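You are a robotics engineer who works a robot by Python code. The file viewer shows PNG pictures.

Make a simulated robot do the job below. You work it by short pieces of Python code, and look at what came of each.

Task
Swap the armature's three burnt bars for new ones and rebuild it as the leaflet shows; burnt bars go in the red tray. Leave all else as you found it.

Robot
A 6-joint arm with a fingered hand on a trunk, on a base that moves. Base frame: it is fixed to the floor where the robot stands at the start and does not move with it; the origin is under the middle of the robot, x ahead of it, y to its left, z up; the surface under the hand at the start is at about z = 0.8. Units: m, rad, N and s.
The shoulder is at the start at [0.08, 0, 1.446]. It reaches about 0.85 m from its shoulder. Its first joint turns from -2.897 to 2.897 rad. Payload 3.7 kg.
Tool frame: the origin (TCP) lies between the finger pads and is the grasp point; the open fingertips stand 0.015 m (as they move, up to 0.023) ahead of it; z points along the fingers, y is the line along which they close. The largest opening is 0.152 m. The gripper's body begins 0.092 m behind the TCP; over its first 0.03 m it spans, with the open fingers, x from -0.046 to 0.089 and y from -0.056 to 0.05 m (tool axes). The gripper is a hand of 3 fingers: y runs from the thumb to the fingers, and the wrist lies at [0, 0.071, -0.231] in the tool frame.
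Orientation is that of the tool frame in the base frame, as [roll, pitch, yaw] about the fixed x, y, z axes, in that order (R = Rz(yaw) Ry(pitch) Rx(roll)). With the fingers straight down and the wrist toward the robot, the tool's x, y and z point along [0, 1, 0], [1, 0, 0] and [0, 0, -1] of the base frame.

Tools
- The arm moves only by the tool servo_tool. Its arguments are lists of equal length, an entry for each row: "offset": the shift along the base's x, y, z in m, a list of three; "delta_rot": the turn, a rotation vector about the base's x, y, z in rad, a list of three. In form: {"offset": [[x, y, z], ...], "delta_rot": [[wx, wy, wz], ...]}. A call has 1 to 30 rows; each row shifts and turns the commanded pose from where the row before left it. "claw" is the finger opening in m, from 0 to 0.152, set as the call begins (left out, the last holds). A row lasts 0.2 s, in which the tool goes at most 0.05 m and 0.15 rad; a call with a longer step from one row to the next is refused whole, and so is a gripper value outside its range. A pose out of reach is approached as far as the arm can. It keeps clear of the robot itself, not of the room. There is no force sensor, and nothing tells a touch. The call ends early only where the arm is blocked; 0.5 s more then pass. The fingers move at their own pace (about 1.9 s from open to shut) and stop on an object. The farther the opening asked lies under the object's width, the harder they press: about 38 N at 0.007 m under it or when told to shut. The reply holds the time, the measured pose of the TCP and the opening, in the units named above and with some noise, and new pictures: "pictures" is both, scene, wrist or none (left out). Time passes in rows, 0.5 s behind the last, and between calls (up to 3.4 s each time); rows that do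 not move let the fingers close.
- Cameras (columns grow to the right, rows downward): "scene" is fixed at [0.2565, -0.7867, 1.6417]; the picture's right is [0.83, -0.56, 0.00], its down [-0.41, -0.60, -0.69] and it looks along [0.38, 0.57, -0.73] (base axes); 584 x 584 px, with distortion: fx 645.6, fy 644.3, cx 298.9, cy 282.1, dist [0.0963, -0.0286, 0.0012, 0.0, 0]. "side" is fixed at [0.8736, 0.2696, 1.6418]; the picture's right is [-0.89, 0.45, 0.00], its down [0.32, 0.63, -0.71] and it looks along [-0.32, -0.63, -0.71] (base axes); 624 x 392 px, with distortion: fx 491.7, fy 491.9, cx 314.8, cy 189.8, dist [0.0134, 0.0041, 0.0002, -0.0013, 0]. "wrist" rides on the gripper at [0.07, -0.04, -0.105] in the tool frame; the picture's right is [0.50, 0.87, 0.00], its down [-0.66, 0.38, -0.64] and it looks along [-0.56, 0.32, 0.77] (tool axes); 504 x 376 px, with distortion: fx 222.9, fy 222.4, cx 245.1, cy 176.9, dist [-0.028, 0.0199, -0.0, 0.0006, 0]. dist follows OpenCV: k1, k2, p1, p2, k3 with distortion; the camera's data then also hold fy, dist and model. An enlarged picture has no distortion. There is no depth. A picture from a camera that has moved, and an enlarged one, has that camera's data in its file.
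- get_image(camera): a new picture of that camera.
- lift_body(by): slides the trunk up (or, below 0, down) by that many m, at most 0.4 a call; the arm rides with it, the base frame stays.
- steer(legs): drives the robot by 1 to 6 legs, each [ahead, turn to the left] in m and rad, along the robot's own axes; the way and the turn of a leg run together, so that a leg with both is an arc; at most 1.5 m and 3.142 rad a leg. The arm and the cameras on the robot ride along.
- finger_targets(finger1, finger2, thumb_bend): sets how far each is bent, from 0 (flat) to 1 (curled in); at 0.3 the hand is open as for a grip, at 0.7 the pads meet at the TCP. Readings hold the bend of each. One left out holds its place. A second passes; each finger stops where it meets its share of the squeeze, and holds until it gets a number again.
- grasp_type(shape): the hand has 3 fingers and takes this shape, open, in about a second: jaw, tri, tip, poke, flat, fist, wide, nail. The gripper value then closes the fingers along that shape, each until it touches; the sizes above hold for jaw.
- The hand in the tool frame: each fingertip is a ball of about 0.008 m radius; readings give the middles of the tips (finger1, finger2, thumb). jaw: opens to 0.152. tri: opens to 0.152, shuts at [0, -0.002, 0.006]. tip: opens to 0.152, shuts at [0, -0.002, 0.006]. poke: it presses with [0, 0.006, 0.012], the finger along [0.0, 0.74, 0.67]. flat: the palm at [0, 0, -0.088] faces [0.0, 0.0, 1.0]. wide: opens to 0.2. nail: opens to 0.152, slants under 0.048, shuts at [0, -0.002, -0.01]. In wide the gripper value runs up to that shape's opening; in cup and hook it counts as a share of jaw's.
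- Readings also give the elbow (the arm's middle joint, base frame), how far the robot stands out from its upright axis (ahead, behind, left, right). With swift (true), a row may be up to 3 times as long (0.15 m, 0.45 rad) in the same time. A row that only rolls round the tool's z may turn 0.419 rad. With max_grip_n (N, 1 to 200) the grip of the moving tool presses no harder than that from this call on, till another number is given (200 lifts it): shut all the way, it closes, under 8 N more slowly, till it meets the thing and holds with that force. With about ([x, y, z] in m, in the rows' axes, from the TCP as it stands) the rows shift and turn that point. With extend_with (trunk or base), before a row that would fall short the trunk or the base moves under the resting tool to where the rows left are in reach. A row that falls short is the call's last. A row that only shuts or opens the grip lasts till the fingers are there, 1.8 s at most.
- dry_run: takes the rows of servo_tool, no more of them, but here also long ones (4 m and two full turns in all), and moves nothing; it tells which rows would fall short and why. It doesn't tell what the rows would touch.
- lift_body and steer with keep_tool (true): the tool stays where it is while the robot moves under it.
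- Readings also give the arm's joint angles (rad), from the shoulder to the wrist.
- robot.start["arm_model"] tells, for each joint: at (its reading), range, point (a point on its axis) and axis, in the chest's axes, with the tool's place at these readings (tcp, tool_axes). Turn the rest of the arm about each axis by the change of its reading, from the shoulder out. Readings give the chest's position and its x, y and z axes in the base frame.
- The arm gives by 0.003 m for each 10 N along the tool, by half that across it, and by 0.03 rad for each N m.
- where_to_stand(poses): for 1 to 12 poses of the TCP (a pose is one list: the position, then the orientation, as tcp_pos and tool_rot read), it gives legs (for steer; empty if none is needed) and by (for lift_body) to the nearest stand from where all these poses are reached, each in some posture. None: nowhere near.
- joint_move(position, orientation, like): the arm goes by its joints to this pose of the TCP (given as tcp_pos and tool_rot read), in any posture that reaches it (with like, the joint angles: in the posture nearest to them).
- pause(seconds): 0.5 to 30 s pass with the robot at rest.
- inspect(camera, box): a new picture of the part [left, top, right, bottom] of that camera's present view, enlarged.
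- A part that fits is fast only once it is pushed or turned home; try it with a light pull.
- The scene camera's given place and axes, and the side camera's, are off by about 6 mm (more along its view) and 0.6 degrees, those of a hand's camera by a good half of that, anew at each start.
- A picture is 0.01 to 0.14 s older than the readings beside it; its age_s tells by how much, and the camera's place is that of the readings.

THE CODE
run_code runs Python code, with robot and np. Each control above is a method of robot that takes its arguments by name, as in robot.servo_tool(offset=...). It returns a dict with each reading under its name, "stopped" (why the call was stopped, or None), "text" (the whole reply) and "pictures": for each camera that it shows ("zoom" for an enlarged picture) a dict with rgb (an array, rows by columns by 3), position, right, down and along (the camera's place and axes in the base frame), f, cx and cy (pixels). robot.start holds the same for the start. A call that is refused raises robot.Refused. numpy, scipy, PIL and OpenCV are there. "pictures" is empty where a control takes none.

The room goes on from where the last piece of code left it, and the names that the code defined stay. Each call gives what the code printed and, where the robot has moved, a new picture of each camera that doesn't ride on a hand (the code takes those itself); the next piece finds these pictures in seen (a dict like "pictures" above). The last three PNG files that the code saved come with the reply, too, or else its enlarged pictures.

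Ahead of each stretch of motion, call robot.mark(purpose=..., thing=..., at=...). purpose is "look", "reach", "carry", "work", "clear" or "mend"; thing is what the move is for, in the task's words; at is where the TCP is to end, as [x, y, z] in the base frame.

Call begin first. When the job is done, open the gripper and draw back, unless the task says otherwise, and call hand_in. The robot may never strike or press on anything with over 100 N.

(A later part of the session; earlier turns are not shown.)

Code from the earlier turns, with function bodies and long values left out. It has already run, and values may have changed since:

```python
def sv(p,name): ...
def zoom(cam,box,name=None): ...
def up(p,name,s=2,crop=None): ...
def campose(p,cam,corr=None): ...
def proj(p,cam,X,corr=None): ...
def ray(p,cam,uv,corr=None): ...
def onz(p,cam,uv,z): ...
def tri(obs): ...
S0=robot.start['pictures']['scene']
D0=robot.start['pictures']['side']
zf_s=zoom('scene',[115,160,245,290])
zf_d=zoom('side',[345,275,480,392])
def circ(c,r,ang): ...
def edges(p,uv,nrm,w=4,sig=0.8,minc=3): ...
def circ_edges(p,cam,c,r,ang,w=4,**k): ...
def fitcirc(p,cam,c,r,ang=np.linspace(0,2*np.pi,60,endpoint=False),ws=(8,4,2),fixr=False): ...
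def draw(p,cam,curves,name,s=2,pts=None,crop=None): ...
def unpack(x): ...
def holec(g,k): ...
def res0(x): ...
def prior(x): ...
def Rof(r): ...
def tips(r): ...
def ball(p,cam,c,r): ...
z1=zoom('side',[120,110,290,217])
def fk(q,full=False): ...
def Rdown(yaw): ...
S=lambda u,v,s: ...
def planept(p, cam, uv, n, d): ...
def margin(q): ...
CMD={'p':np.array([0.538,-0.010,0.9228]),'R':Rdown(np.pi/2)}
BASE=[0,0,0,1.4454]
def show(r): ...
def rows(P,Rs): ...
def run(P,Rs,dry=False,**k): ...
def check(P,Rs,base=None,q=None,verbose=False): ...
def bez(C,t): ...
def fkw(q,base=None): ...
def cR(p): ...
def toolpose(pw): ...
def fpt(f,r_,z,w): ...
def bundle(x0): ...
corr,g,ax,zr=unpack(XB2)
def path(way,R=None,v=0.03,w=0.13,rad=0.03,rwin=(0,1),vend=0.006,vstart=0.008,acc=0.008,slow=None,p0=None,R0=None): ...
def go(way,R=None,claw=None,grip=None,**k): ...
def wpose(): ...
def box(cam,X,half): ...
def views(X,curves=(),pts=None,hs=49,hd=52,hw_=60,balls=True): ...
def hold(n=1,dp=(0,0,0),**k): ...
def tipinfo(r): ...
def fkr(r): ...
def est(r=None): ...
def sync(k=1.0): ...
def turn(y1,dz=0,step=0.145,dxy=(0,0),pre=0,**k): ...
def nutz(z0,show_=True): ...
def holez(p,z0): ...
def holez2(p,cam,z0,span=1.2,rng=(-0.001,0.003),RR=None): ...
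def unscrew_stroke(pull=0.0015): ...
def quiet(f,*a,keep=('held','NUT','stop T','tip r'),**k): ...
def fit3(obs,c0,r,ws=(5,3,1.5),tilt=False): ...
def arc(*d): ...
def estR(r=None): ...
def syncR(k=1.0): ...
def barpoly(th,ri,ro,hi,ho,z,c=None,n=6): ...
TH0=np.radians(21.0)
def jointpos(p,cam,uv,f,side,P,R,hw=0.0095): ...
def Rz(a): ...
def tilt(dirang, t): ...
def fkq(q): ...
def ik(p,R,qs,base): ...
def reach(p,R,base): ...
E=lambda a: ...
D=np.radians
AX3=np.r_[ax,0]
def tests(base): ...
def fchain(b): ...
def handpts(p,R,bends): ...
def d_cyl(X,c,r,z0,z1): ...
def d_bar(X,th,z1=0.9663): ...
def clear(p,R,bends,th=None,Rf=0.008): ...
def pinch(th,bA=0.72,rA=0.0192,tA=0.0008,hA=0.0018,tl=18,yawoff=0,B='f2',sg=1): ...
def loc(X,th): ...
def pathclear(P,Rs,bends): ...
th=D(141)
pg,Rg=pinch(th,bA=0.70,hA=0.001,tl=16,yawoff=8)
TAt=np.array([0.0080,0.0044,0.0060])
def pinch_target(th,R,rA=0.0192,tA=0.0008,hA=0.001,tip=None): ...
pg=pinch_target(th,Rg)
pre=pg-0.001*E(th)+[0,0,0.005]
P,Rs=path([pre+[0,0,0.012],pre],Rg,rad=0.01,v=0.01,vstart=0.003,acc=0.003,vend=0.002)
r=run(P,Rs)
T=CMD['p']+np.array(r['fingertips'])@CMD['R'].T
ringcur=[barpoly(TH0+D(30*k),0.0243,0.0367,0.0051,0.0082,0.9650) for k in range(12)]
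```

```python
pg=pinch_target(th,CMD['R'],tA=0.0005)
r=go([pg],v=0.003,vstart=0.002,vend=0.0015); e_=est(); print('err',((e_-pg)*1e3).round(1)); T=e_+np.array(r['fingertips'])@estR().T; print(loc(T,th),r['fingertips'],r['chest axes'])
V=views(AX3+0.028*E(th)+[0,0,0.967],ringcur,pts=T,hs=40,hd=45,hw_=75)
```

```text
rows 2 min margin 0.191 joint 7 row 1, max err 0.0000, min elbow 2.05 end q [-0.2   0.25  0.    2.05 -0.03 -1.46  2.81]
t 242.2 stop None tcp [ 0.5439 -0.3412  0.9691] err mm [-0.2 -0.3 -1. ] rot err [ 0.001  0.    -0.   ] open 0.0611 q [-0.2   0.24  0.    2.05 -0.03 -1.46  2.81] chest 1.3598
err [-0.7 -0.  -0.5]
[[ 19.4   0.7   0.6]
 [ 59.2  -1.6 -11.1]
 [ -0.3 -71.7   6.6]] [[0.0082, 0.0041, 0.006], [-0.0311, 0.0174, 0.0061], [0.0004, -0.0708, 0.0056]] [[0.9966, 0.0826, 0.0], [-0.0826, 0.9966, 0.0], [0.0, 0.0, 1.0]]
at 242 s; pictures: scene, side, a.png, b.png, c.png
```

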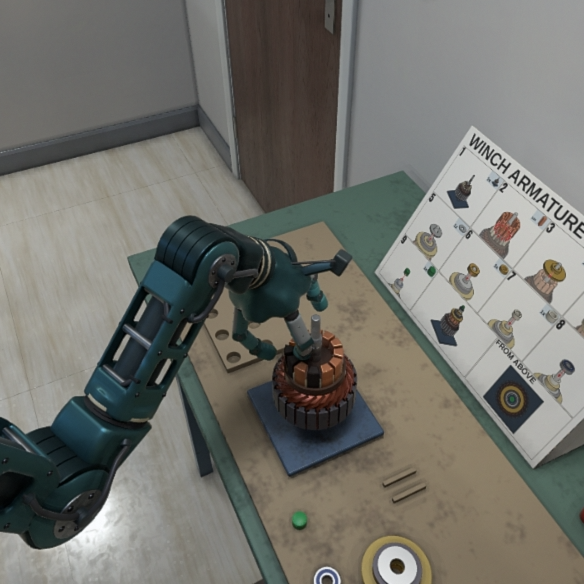

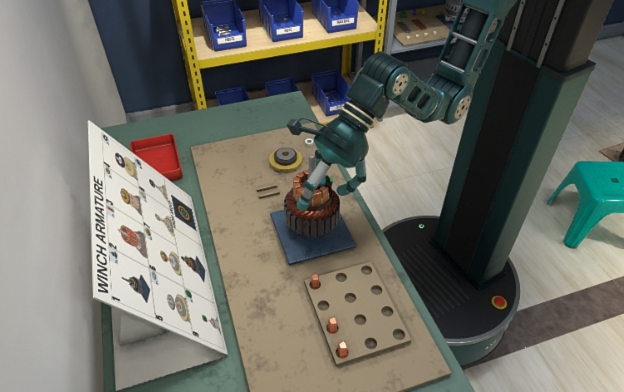

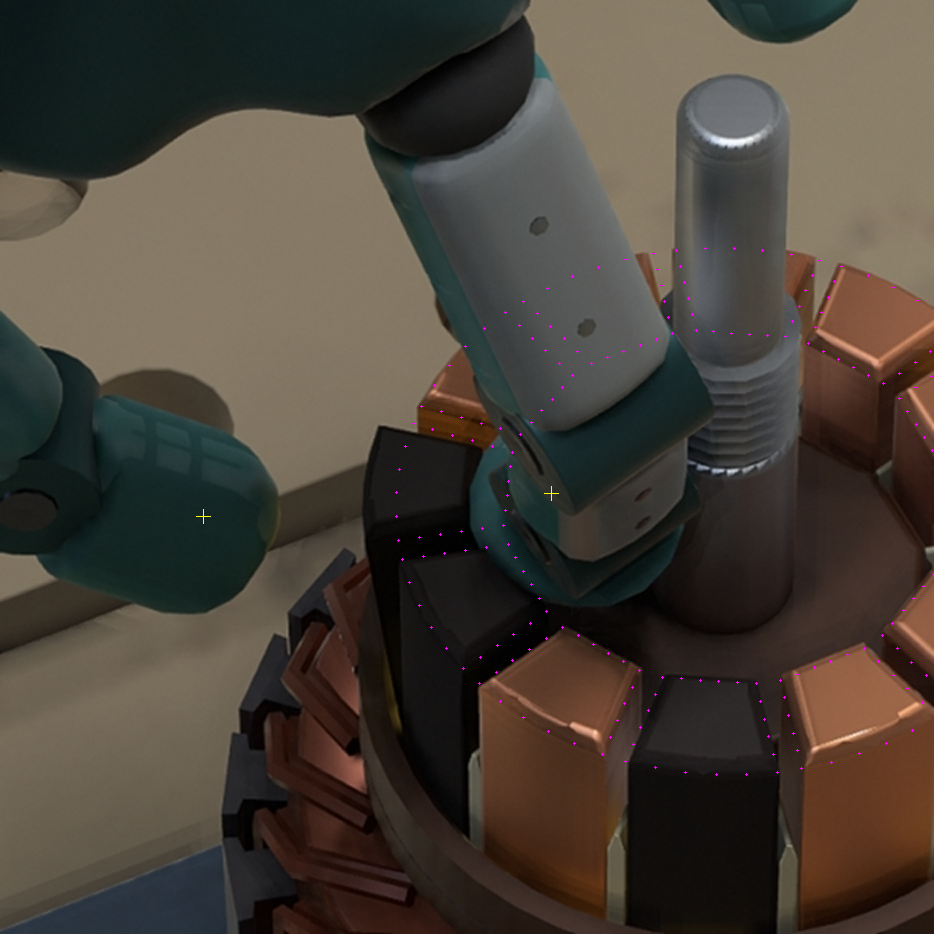

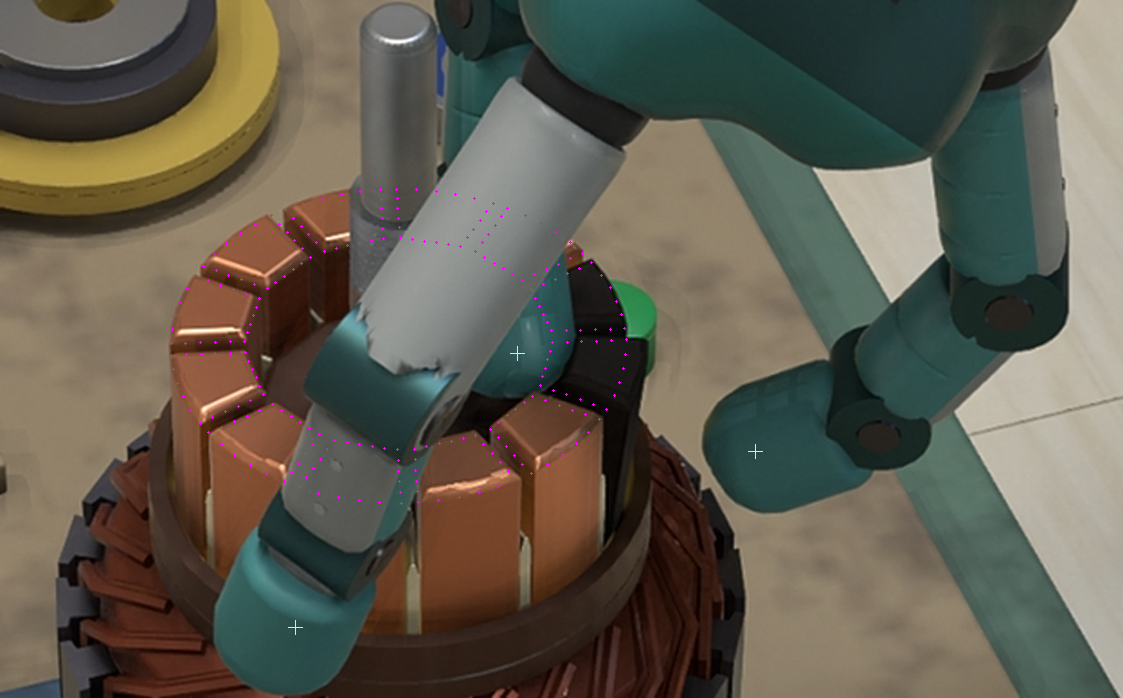

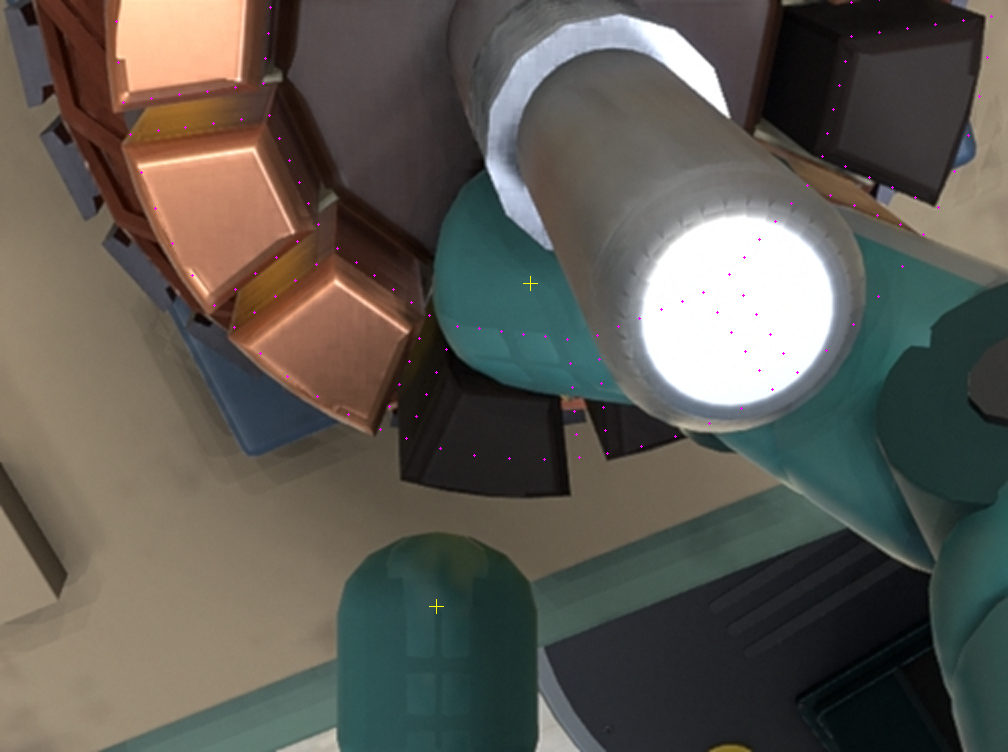

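```python
robot.mark(purpose='work',thing='burnt bar',at=pg.tolist())
r=robot.finger_targets(finger2=0.66); show(r); print(r['fingertips'],r['bend'])
r=robot.pause(seconds=0.6); show(r); print(r['fingertips'],r['bend'])
T=est()+np.array(r['fingertips'])@estR().T; print(loc(T,th))
V=views(AX3+0.028*E(th)+[0,0,0.967],ringcur,pts=T,hs=40,hd=45,hw_=75)
```

```text
t 243.5 stop None tcp [ 0.5441 -0.3411  0.9692] err mm [-0.  -0.2 -0.9] rot err [ 0. -0. -0.] open 0.0616 q [-0.2   0.24  0.    2.05 -0.02 -1.46  2.81] chest 1.3598
[[0.0082, 0.0055, 0.0056], [-0.0203, 0.0121, 0.0076], [0.0004, -0.0708, 0.0056]] [0.7, 0.62, 0.39]
t 244.1 stop None tcp [ 0.5438 -0.341   0.9693] err mm [-0.3 -0.1 -0.8] rot err [-0.001 -0.001  0.001] open 0.0615 q [-0.2   0.24  0.    2.05 -0.02 -1.46  2.81] chest 1.3598
[[0.008, 0.005, 0.0067], [-0.0173, 0.0101, 0.008], [0.0004, -0.0708, 0.0056]] [0.69, 0.63, 0.39]
[[ 19.7   1.5  -0.1]
 [ 43.7  -3.2  -8.5]
 [ -0.3 -71.7   6.7]]
at 244 s; pictures: scene, side, a.png, b.png, c.png
```

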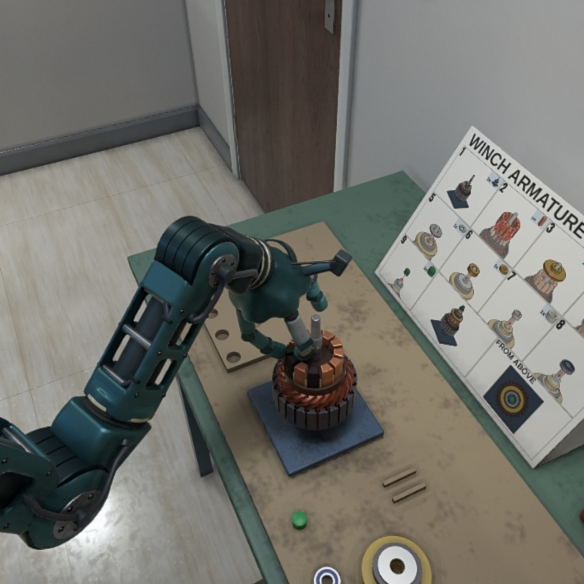

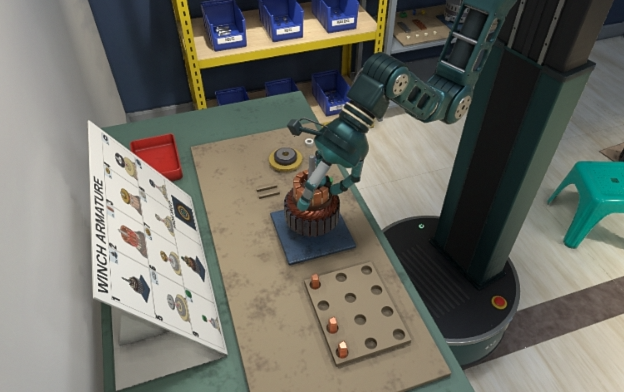

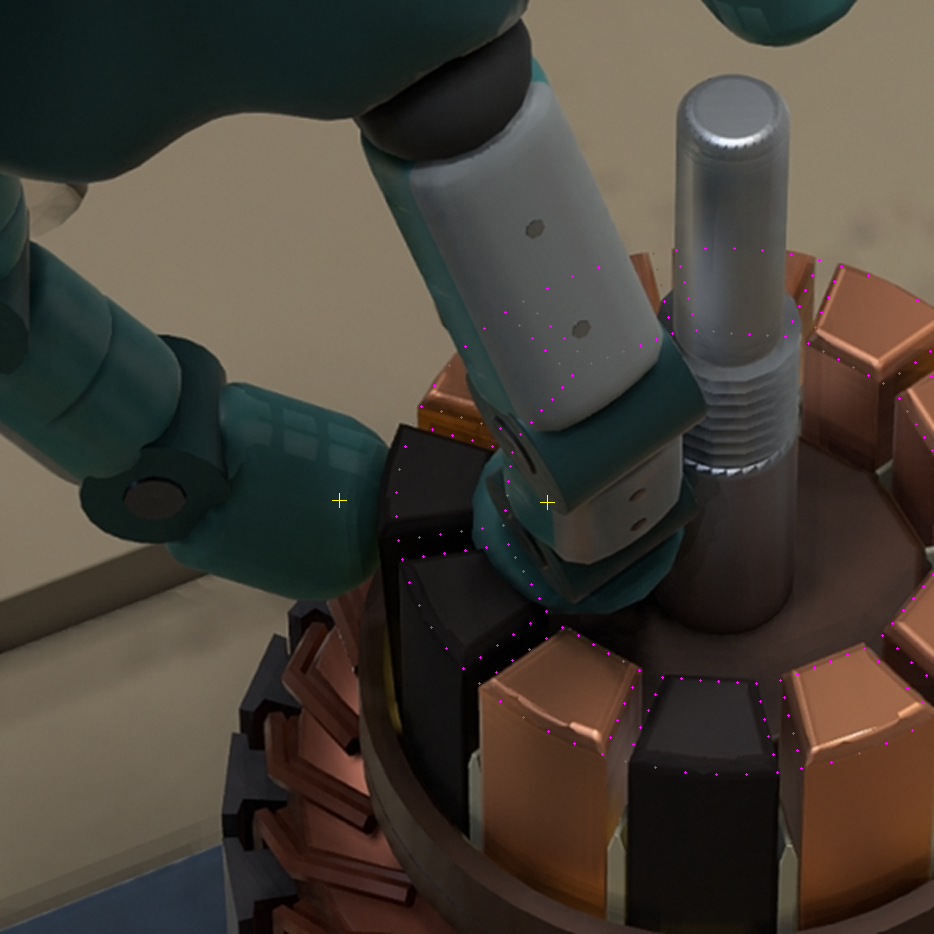

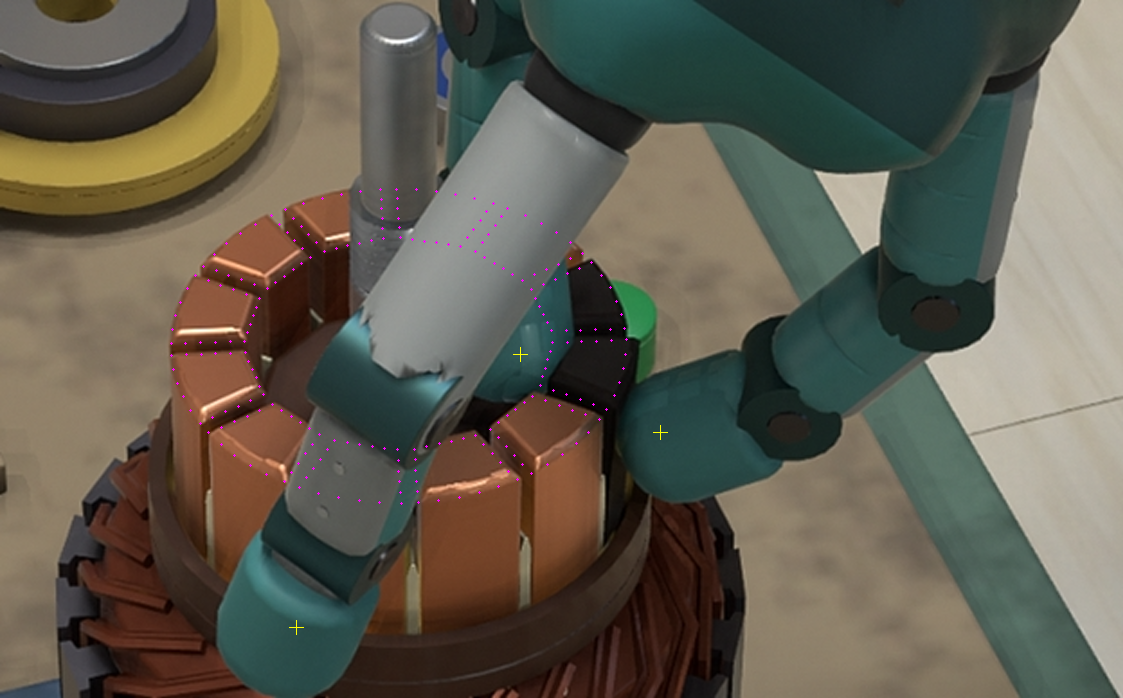

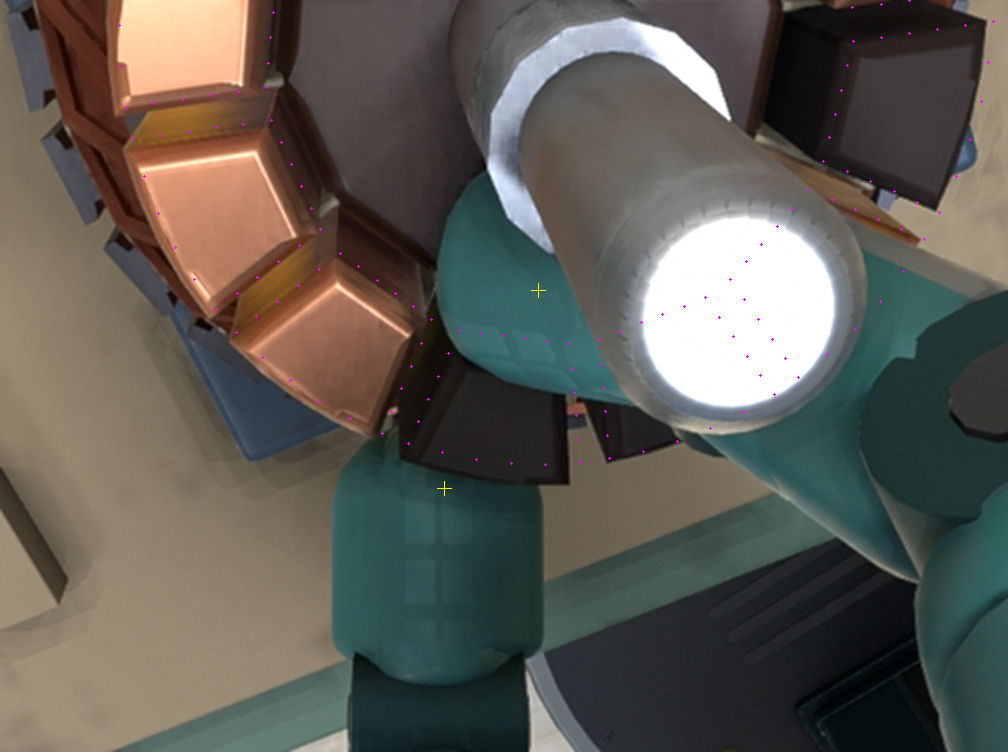

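```python
sync()
robot.mark(purpose='work',thing='burnt bar',at=(CMD['p']+[0,0,0.016]).tolist())
r=go([CMD['p']+[0,0,0.016]-0.0007*E(th)],v=0.004,vstart=0.0015,acc=0.001,vend=0.002); print(r['fingertips'],r['bend'])
T=est()+np.array(r['fingertips'])@estR().T; print(loc(T,th))
V=views(AX3+0.028*E(th)+[0,0,0.972],ringcur,pts=T,hs=40,hd=45,hw_=75)
```

```text
sync mm [-0.7 -0.  -0.4]
rows 6 min margin 0.191 joint 7 row 0, max err 0.0000, min elbow 2.05 end q [-0.2   0.27  0.    2.08 -0.02 -1.52  2.81]
t 245.6 stop None tcp [ 0.5448 -0.3415  0.986 ] err mm [ 0.8 -0.1  0.2] rot err [ 0.001 -0.003  0.002] open 0.0612 q [-0.2   0.27  0.    2.08 -0.02 -1.52  2.81] chest 1.3598
[[0.0073, 0.0038, 0.0074], [-0.0178, 0.0102, 0.0066], [0.0004, -0.0708, 0.0056]] [0.69, 0.63, 0.39]
[[ 18.8   0.1  16. ]
 [ 43.7  -3.3   9.6]
 [ -1.3 -71.7  23.6]]
at 246 s; pictures: scene, side, a.png, b.png, c.png
```

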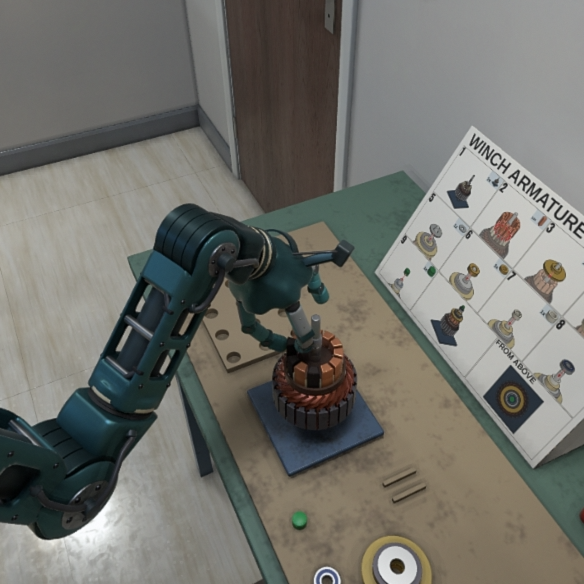

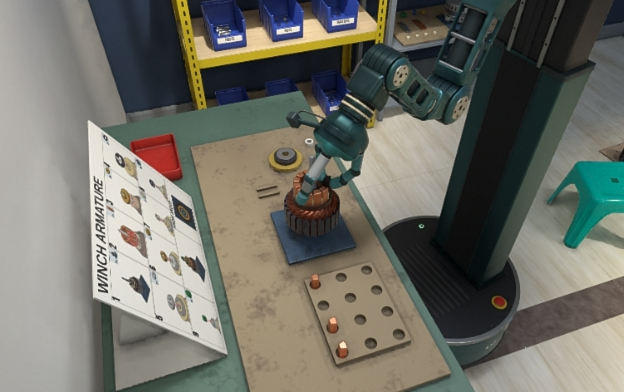

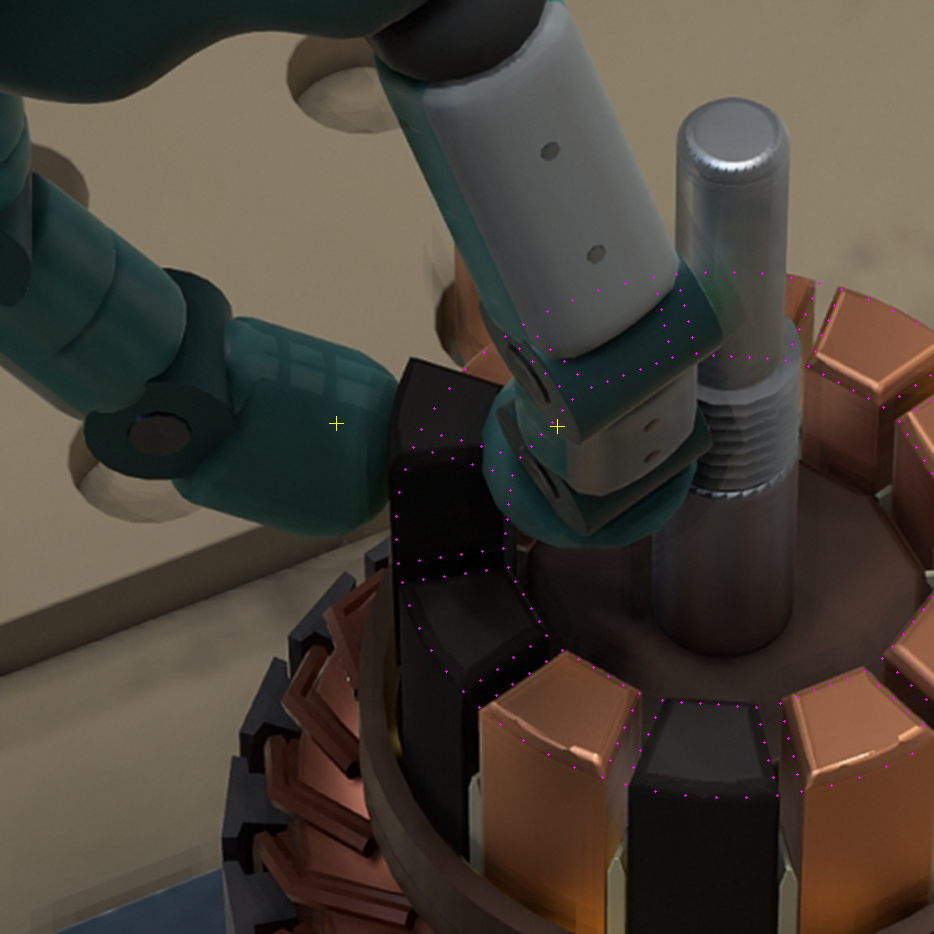

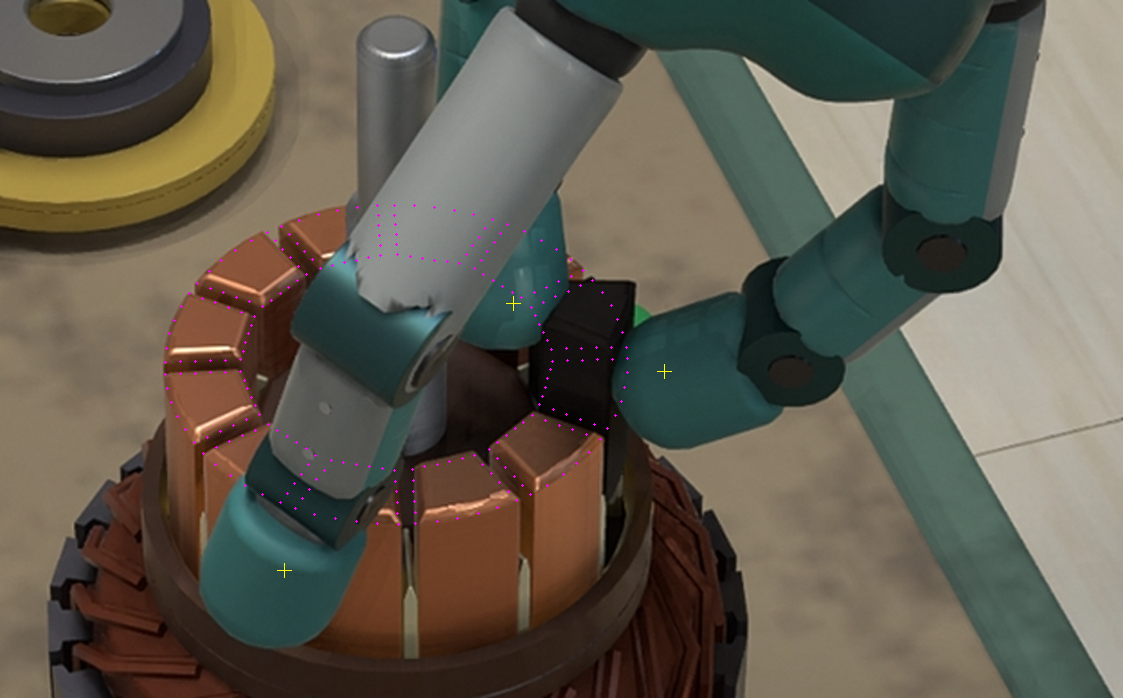

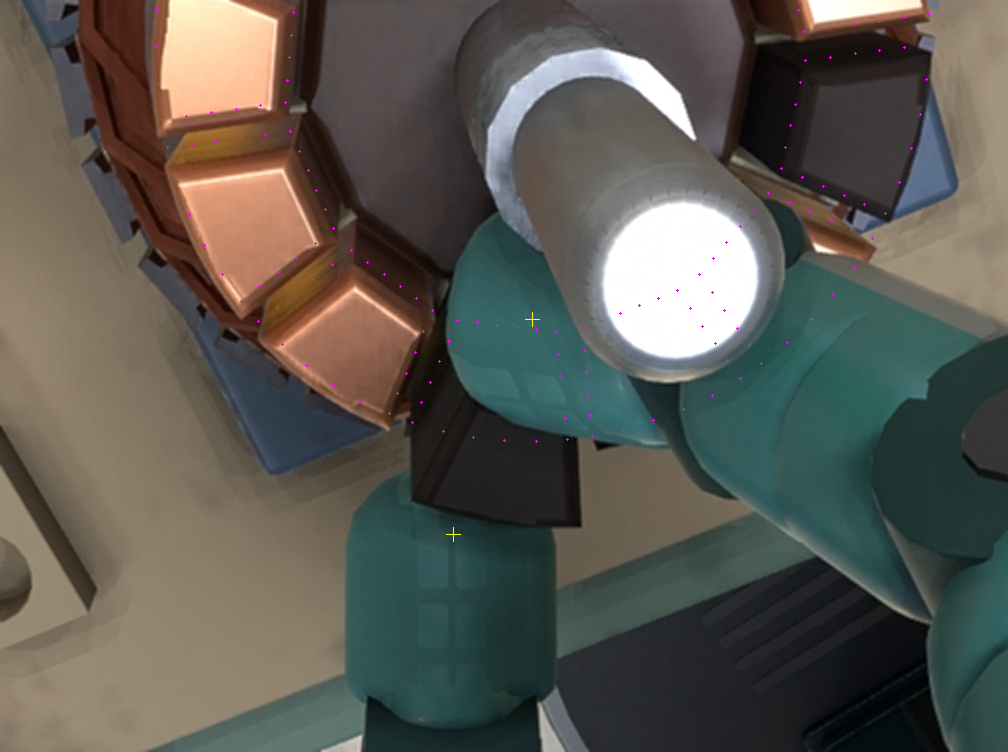

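```python
sync()
robot.mark(purpose='carry',thing='burnt bar',at=(CMD['p']+[0,0,0.036]+0.012*E(th)).tolist())
r=go([CMD['p']+[0,0,0.036]+0.012*E(th)],v=0.008,vstart=0.003,acc=0.002,vend=0.003); print(r['fingertips'],r['bend'])
T=est()+np.array(r['fingertips'])@estR().T; print(loc(T,th))
V=views(AX3+0.036*E(th)+[0,0,0.99],[],pts=T,hs=49,hd=52,hw_=85)
zt=zoom('side',[115,125,205,182]); up(zt,'c.png',2)
```

```text
sync mm [ 0.2 -0.1  0.8]
rows 7 min margin 0.180 joint 7 row 6, max err 0.0000, min elbow 2.09 end q [-0.23  0.33  0.    2.16 -0.05 -1.66  2.82]
t 247.5 stop None tcp [ 0.5361 -0.3352  1.0214] err mm [ 1.2 -1.2 -1.2] rot err [ 0.001 -0.003  0.002] open 0.0612 q [-0.22  0.33  0.    2.17 -0.04 -1.66  2.82] chest 1.3598
[[0.0073, 0.0038, 0.0074], [-0.0165, 0.0093, 0.0079], [0.0004, -0.0708, 0.0056]] [0.69, 0.63, 0.39]
[[ 28.9   0.9  51.5]
 [ 51.9  -2.8  44.3]
 [  8.8 -70.9  59.1]]
at 247 s; pictures: scene, side, a.png, b.png, c.png
```

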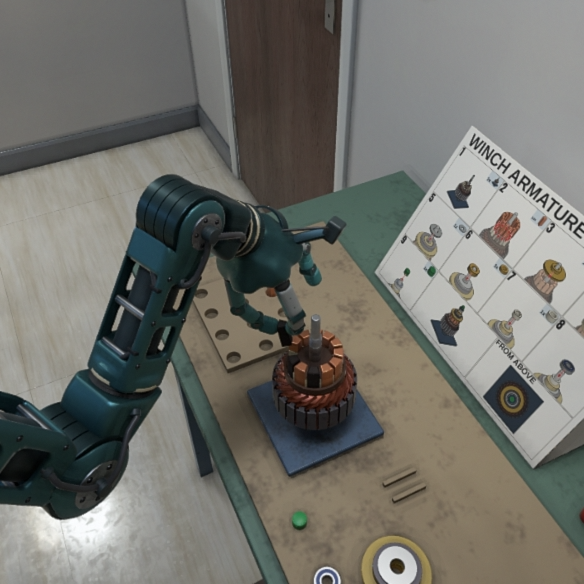

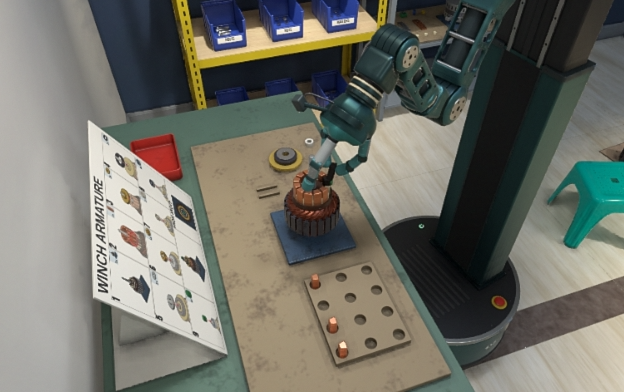

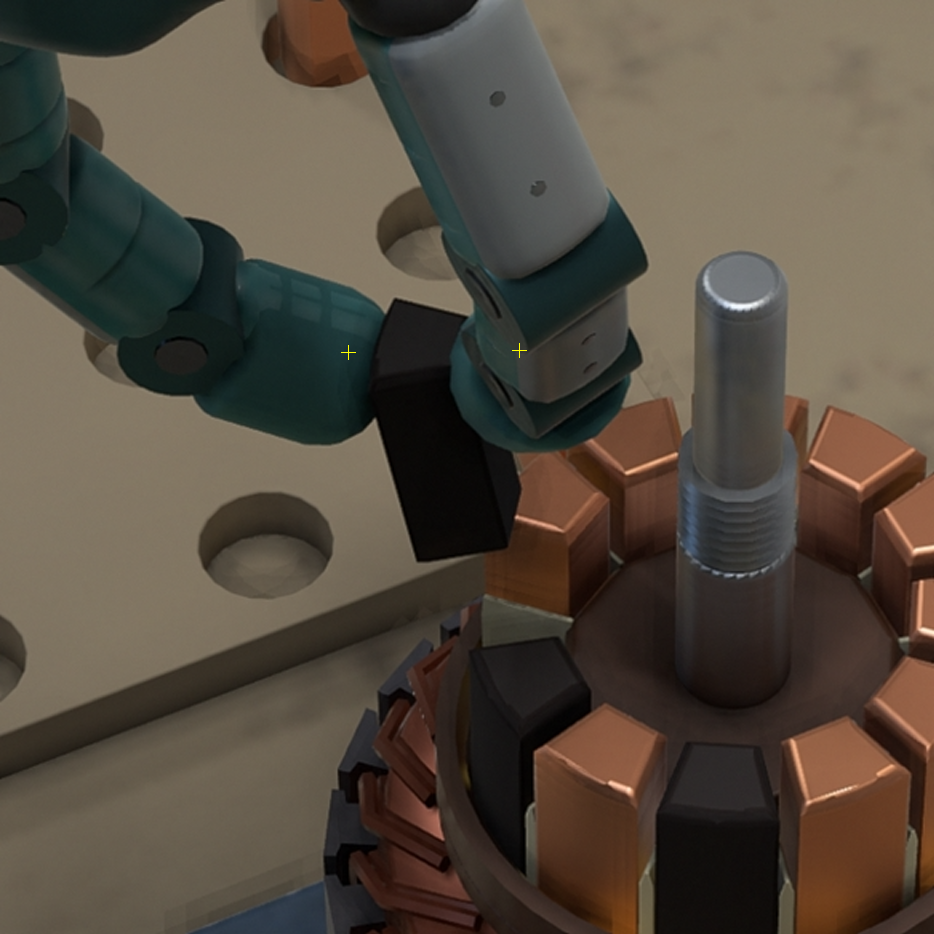

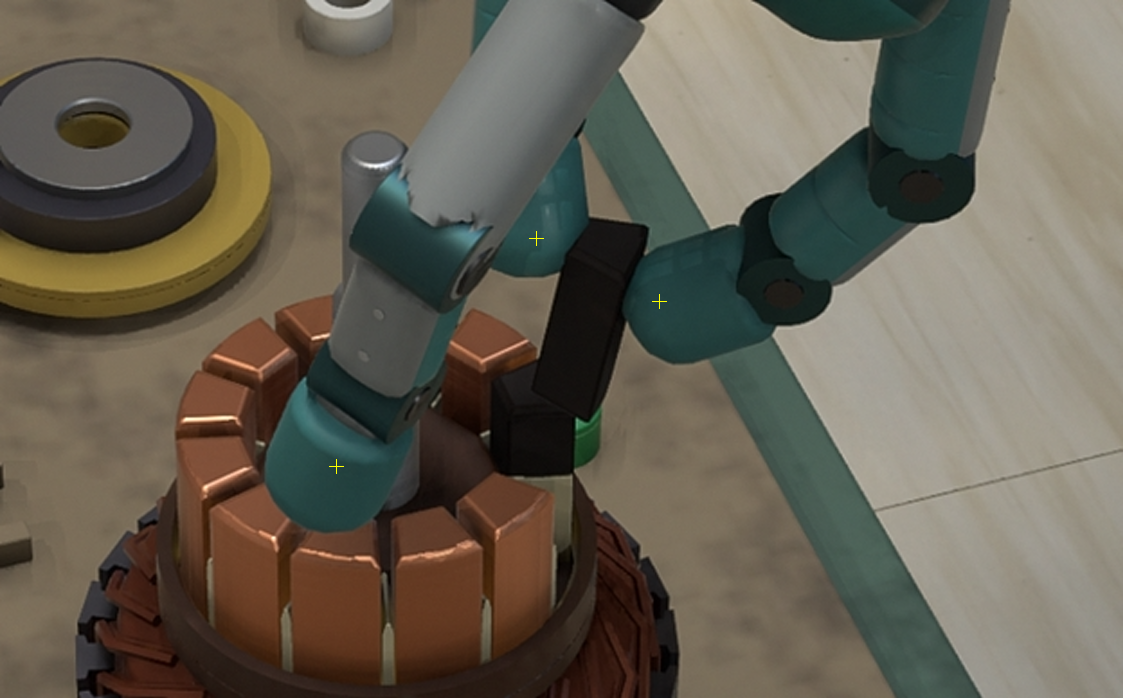

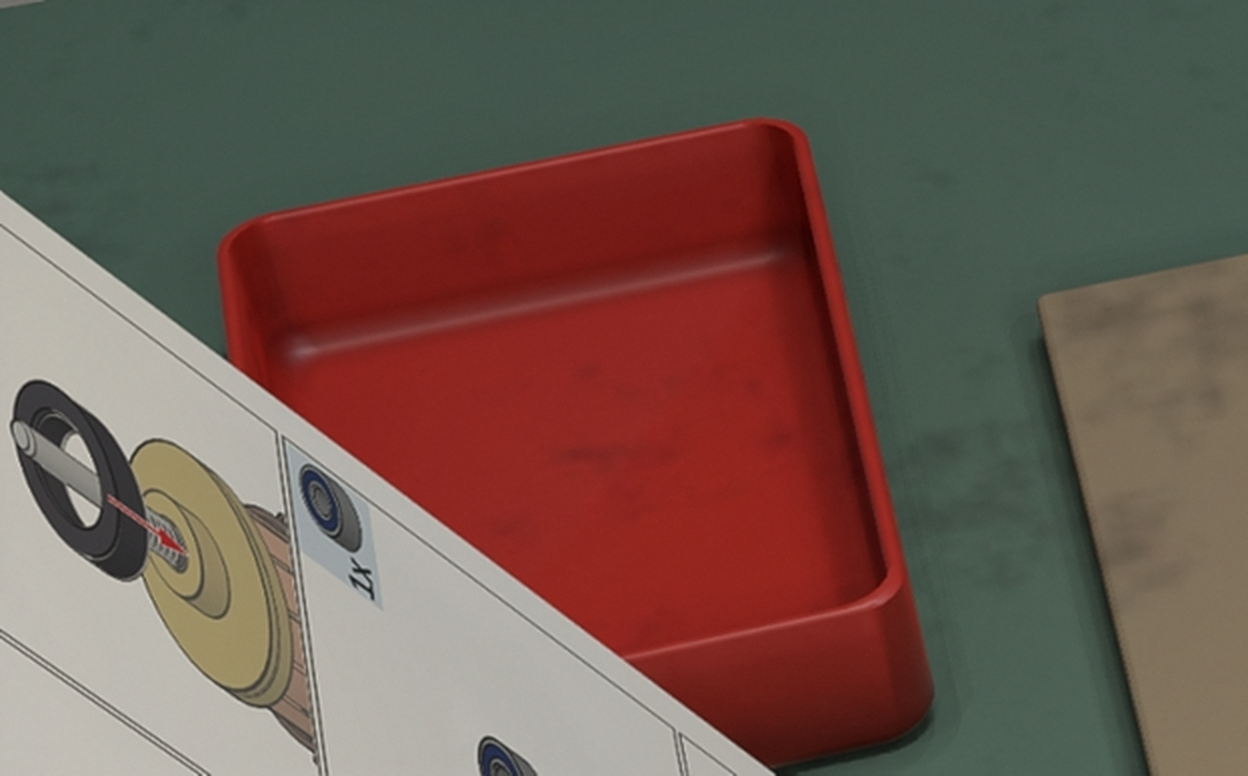

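```python
zl=zoom('scene',[500,430,584,530]); up(zl,'a.png',1.5)
print('table via mat corner',tri([(zf_s,'scene',S(342,1045,2)),(zf_d,'side',S(880,650,2))]))
for z in (0.835,0.84,0.845): print(z,onz(zt,'side',np.array([S(215,222,2),S(800,110,2),S(905,597,2)]),z))
for z in (0.803,0.806,0.809): print(z,onz(zt,'side',np.array([S(936,728,2)]),z))
print('leaflet right edge',onz(z1,'side',[S(523,632,2)],0.81), tri([(S0,'scene',(472.5,125.5)),(D0,'side',(93,297))]))
```

```text
table via mat corner (array([0.4876, 0.0312, 0.8103]), [np.float64(0.0001855230865045087), np.float64(0.00018552308650451584)])
0.835 [[ 0.8494 -0.8311  0.835 ]
 [ 0.7415 -0.815   0.835 ]
 [ 0.7625 -0.6688  0.835 ]]
0.84 [[ 0.8496 -0.8242  0.84  ]
 [ 0.7423 -0.8082  0.84  ]
 [ 0.7632 -0.663   0.84  ]]
0.845 [[ 0.8498 -0.8174  0.845 ]
 [ 0.7431 -0.8015  0.845 ]
 [ 0.7639 -0.6571  0.845 ]]
0.803 [[ 0.7629 -0.669   0.803 ]]
0.806 [[ 0.7633 -0.6657  0.806 ]]
0.809 [[ 0.7637 -0.6623  0.809 ]]
leaflet right edge [[ 0.765  -0.5897  0.81  ]] (array([ 0.972 , -0.1991,  1.0659]), [np.float64(0.0004338423652494589), np.float64(0.0004338423652494712)])
at 247 s; pictures: a.png
```

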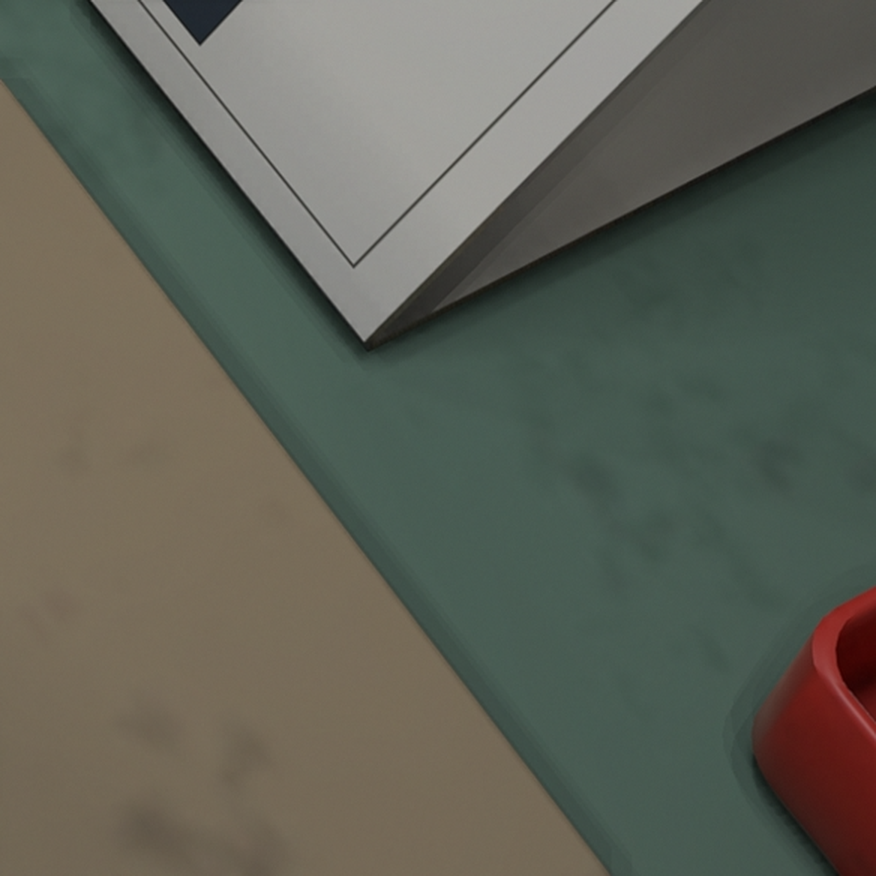

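```python
print(tri([(zl,'scene',S(365,342,1.5)),(z1,'side',S(523,632,2))]),tri([(zl,'scene',S(824,640,1.5)),(zt,'side',S(892,592,2))]))
TC=np.array([0.8063,-0.7475]); TE=np.array([np.cos(-0.146),np.sin(-0.146)]); TF=np.array([-TE[1],TE[0]]); TH_=(0.0545,0.0735); ZRIM=0.839; ZFL=0.810
def trayclear(X):
    u=abs((X[:,:2]-TC)@TE); v=abs((X[:,:2]-TC)@TF); du=u-TH_[0]+0.002; dv=v-TH_[1]+0.002
    dh=np.where((du<0)&(dv<0),np.minimum(-du,-dv),np.hypot(np.maximum(du,0),np.maximum(dv,0)))-0.002
    return np.hypot(np.maximum(dh,0),np.maximum(X[:,2]-ZRIM,0))
BARB=np.array([[-0.0035+a,0.0055+b,0.037] for a in (-.008,.008) for b in (-.008,.008)])
def traypose(xy,tl,yaw,lean,bends=(0.69,0.63,0.39),gap=0.002):
    R=tilt(D(lean),D(tl))@Rdown(D(yaw)); z=ZFL+gap-(BARB@R.T)[:,2].min(); p=np.r_[xy,z]
    c=[trayclear(X).min()-0.01 for X in handpts(p,R,bends)]
    return p,R,np.round(np.array(c)*1e3,1)
for tl in (25,30,35):
  for yaw in (-95,-80):
    for xy in ((0.795,-0.735),(0.795,-0.76)):
        p,R,c=traypose(xy,tl,yaw,155)
        print(tl,yaw,p.round(3),c,[(h,round(reach(p,R,BASE[:3]+[h])[0],2)) for h in (1.10,1.14,1.18,1.22)])
```

```text
(array([ 0.7646, -0.5941,  0.806 ]), [np.float64(0.0002601449590853168), np.float64(0.00026014495908560805)]) (array([ 0.7649, -0.6703,  0.8363]), [np.float64(0.0007373739919494017), np.float64(0.0007373739919495992)])
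25 -95 [ 0.795 -0.735  0.853] [20.1  8.2 24.9] [(1.1, np.float64(0.17)), (1.14, np.float64(0.05)), (1.18, np.float64(-1.01)), (1.22, np.float64(-1.06))]
25 -95 [ 0.795 -0.76   0.853] [22.7 11.1 24.9] [(1.1, np.float64(-1.02)), (1.14, np.float64(-1.02)), (1.18, np.float64(-1.26)), (1.22, np.float64(-1.25))]
25 -80 [ 0.795 -0.735  0.853] [26.5  1.8 22. ] [(1.1, np.float64(-0.0)), (1.14, np.float64(-1.03)), (1.18, np.float64(-1.22)), (1.22, np.float64(-1.18))]
25 -80 [ 0.795 -0.76   0.853] [28.8  4.3 21.9] [(1.1, np.float64(-1.02)), (1.14, np.float64(-1.19)), (1.18, np.float64(-1.14)), (1.22, np.float64(-1.07))]
30 -95 [ 0.795 -0.735  0.852] [18.9  6.3 29.9] [(1.1, np.float64(0.36)), (1.14, np.float64(0.27)), (1.18, np.float64(0.11)), (1.22, np.float64(-1.02))]
30 -95 [ 0.795 -0.76   0.852] [21.5  9.  29.9] [(1.1, np.float64(0.2)), (1.14, np.float64(0.07)), (1.18, np.float64(-1.01)), (1.22, np.float64(-1.21))]
30 -80 [ 0.795 -0.735  0.853] [25.9 -0.1 26.5] [(1.1, np.float64(0.27)), (1.14, np.float64(0.16)), (1.18, np.float64(-0.07)), (1.22, np.float64(-1.18))]
30 -80 [ 0.795 -0.76   0.853] [28.8  2.2 26.3] [(1.1, np.float64(0.05)), (1.14, np.float64(-1.04)), (1.18, np.float64(-1.03)), (1.22, np.float64(-1.15))]
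35 -95 [ 0.795 -0.735  0.852] [17.5  3.8 34.5] [(1.1, np.float64(0.44)), (1.14, np.float64(0.39)), (1.18, np.float64(0.26)), (1.22, np.float64(-0.0))]
35 -95 [ 0.795 -0.76   0.852] [20.1  6.2 34.3] [(1.1, np.float64(0.36)), (1.14, np.float64(0.25)), (1.18, np.float64(0.06)), (1.22, np.float64(-1.05))]
35 -80 [ 0.795 -0.735  0.852] [24.9 -2.7 30.7] [(1.1, np.float64(0.41)), (1.14, np.float64(0.32)), (1.18, np.float64(0.17)), (1.22, np.float64(-1.0))]
35 -80 [ 0.795 -0.76   0.852] [27.6 -0.6 30.3] [(1.1, np.float64(0.26)), (1.14, np.float64(0.14)), (1.18, np.float64(-1.03)), (1.22, np.float64(-1.03))]
at 247 s; pictures: none, as the robot has not moved
```

```python
sync(); syncR()
pT,RT,c=traypose((0.797,-0.765),35,-95,155); print(pT,c,reach(pT,RT,BASE[:3]+[1.16])[0]); DT=BASE[3]-1.16
way=[[0.505,-0.345,1.075],[0.53,-0.52,1.075],pT+[0,0,DT]]
P,Rs=path(way,RT,rad=[0.04,0.15],v=0.04,acc=0.006,vstart=0.005,rwin=(0.2,0.9)); check(P,Rs); pathclear(P,Rs,(0.69,0.63,0.39))
print('bar to shaft',min(d_cyl(p+BARB@R.T,ax,0.008,0.9,1.031).min() for p,R in zip(P,Rs)))
robot.mark(purpose='carry',thing='burnt bar',at=pT.tolist())
r=run(P,Rs); print(r['fingertips']); sync(); syncR()
Wt=robot.get_image(camera='wrist')['pictures']['wrist']
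rim=np.array([np.r_[TC+a*TH_[0]*TE+b*TH_[1]*TF,ZRIM] for a,b in [(x,s) for x in np.linspace(-1,1,20) for s in (-1,1)]+[(s,x) for x in np.linspace(-1,1,20) for s in (-1,1)]])
draw(Wt,'wrist',[rim],'a.png',2)
```

```text
sync mm [ 0.9 -1.8 -0.5]
syncR [-0.0009 -0.0017  0.0007]
[ 0.797  -0.765   0.8518] [22.   8.1 34.3] 0.0967846503555641
rows 20 min margin 0.079 joint 6 row 4, max err 0.0000, min elbow 0.55 end q [ 0.59  1.07  0.    0.55  0.72 -0.44  2.18]
{'f1 shaft': 16.7, 'f1 ring': 50.4, 'f2 shaft': 43.2, 'f2 ring': 46.7, 'th shaft': 37.5, 'th ring': 61.8, 'palm': -115.6}
bar to shaft 0.015237288806633567
t 252.1 stop None tcp [ 0.7958 -0.7637  1.0527] err mm [-1.2  1.3  1.2] rot err [-0.001  0.001  0.003] open 0.0612 q [ 0.59  1.04  0.    0.6   0.69 -0.46  2.21] chest 1.3598
[[0.0073, 0.0038, 0.0074], [-0.0165, 0.0093, 0.0079], [0.0005, -0.0729, 0.0062]]
sync mm [-2.   1.5  0.9]
syncR [-0.0008 -0.0004  0.0047]
at 252 s; pictures: scene, side, a.png
```

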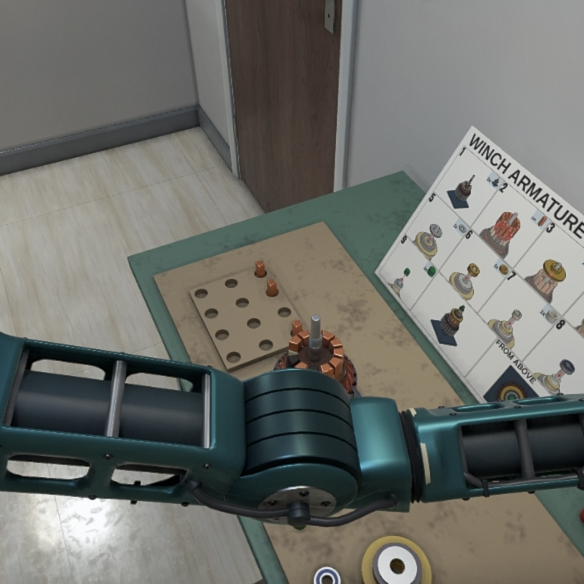

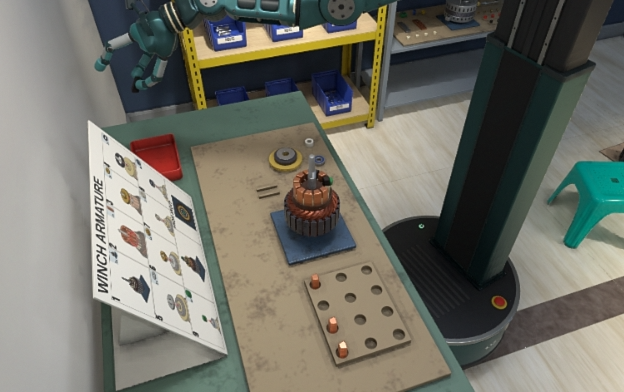

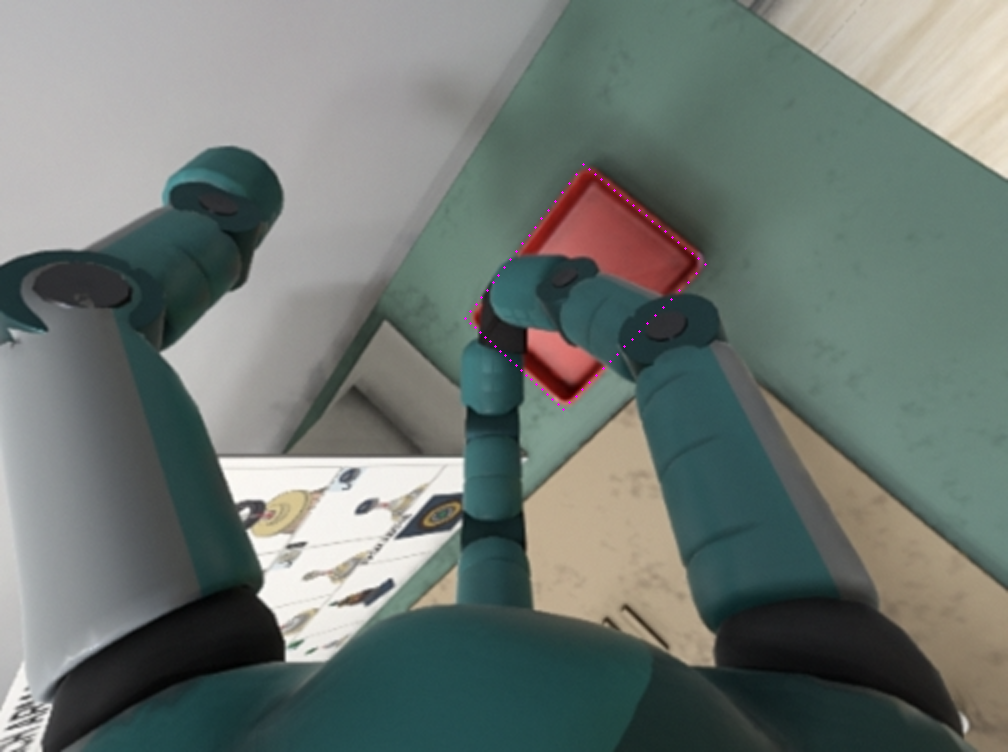

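```python
import inspect as _i
robot.mark(purpose='carry',thing='burnt bar',at=[0.795,-0.7635,0.853])
r=robot.lift_body(by=-0.199)
CMD['p']=CMD['p']+[0,0,r['chest position'][2]-BASE[3]]; BASE[3]=r['chest position'][2]; show(r); print(r['text'][:300]); print(r['bend'])
z=zoom('side',[115,125,205,182],'b.png')
W=robot.get_image(camera='wrist')['pictures']['wrist']; sv(W,'c.png')
```

```text
t 255.0 stop None tcp [ 0.7932 -0.7635  0.8539] err mm [-1.8  0.   0.1] rot err [-0.001  0.001 -0.   ] open 0.0612 q [ 0.59  1.04  0.    0.61  0.68 -0.47  2.22] chest 1.161
clock: 255.0
tcp_pos: [0.7932, -0.7635, 0.8539]
tool_rot: [-2.56, -0.199, -1.713]
opening: 0.0612
shape: fingers
bend: [0.69, 0.63, 0.39]
fingertips: [[0.0073, 0.0038, 0.0074], [-0.0165, 0.0093, 0.0079], [0.0005, -0.0729, 0.0062]]
joint angles: [0.586, 1.04, 0.0, 0.611, 0.684, -0.471, 2.218]
elbow: 
[0.69, 0.63, 0.39]
at 255 s; pictures: scene, side, b.png, c.png
```

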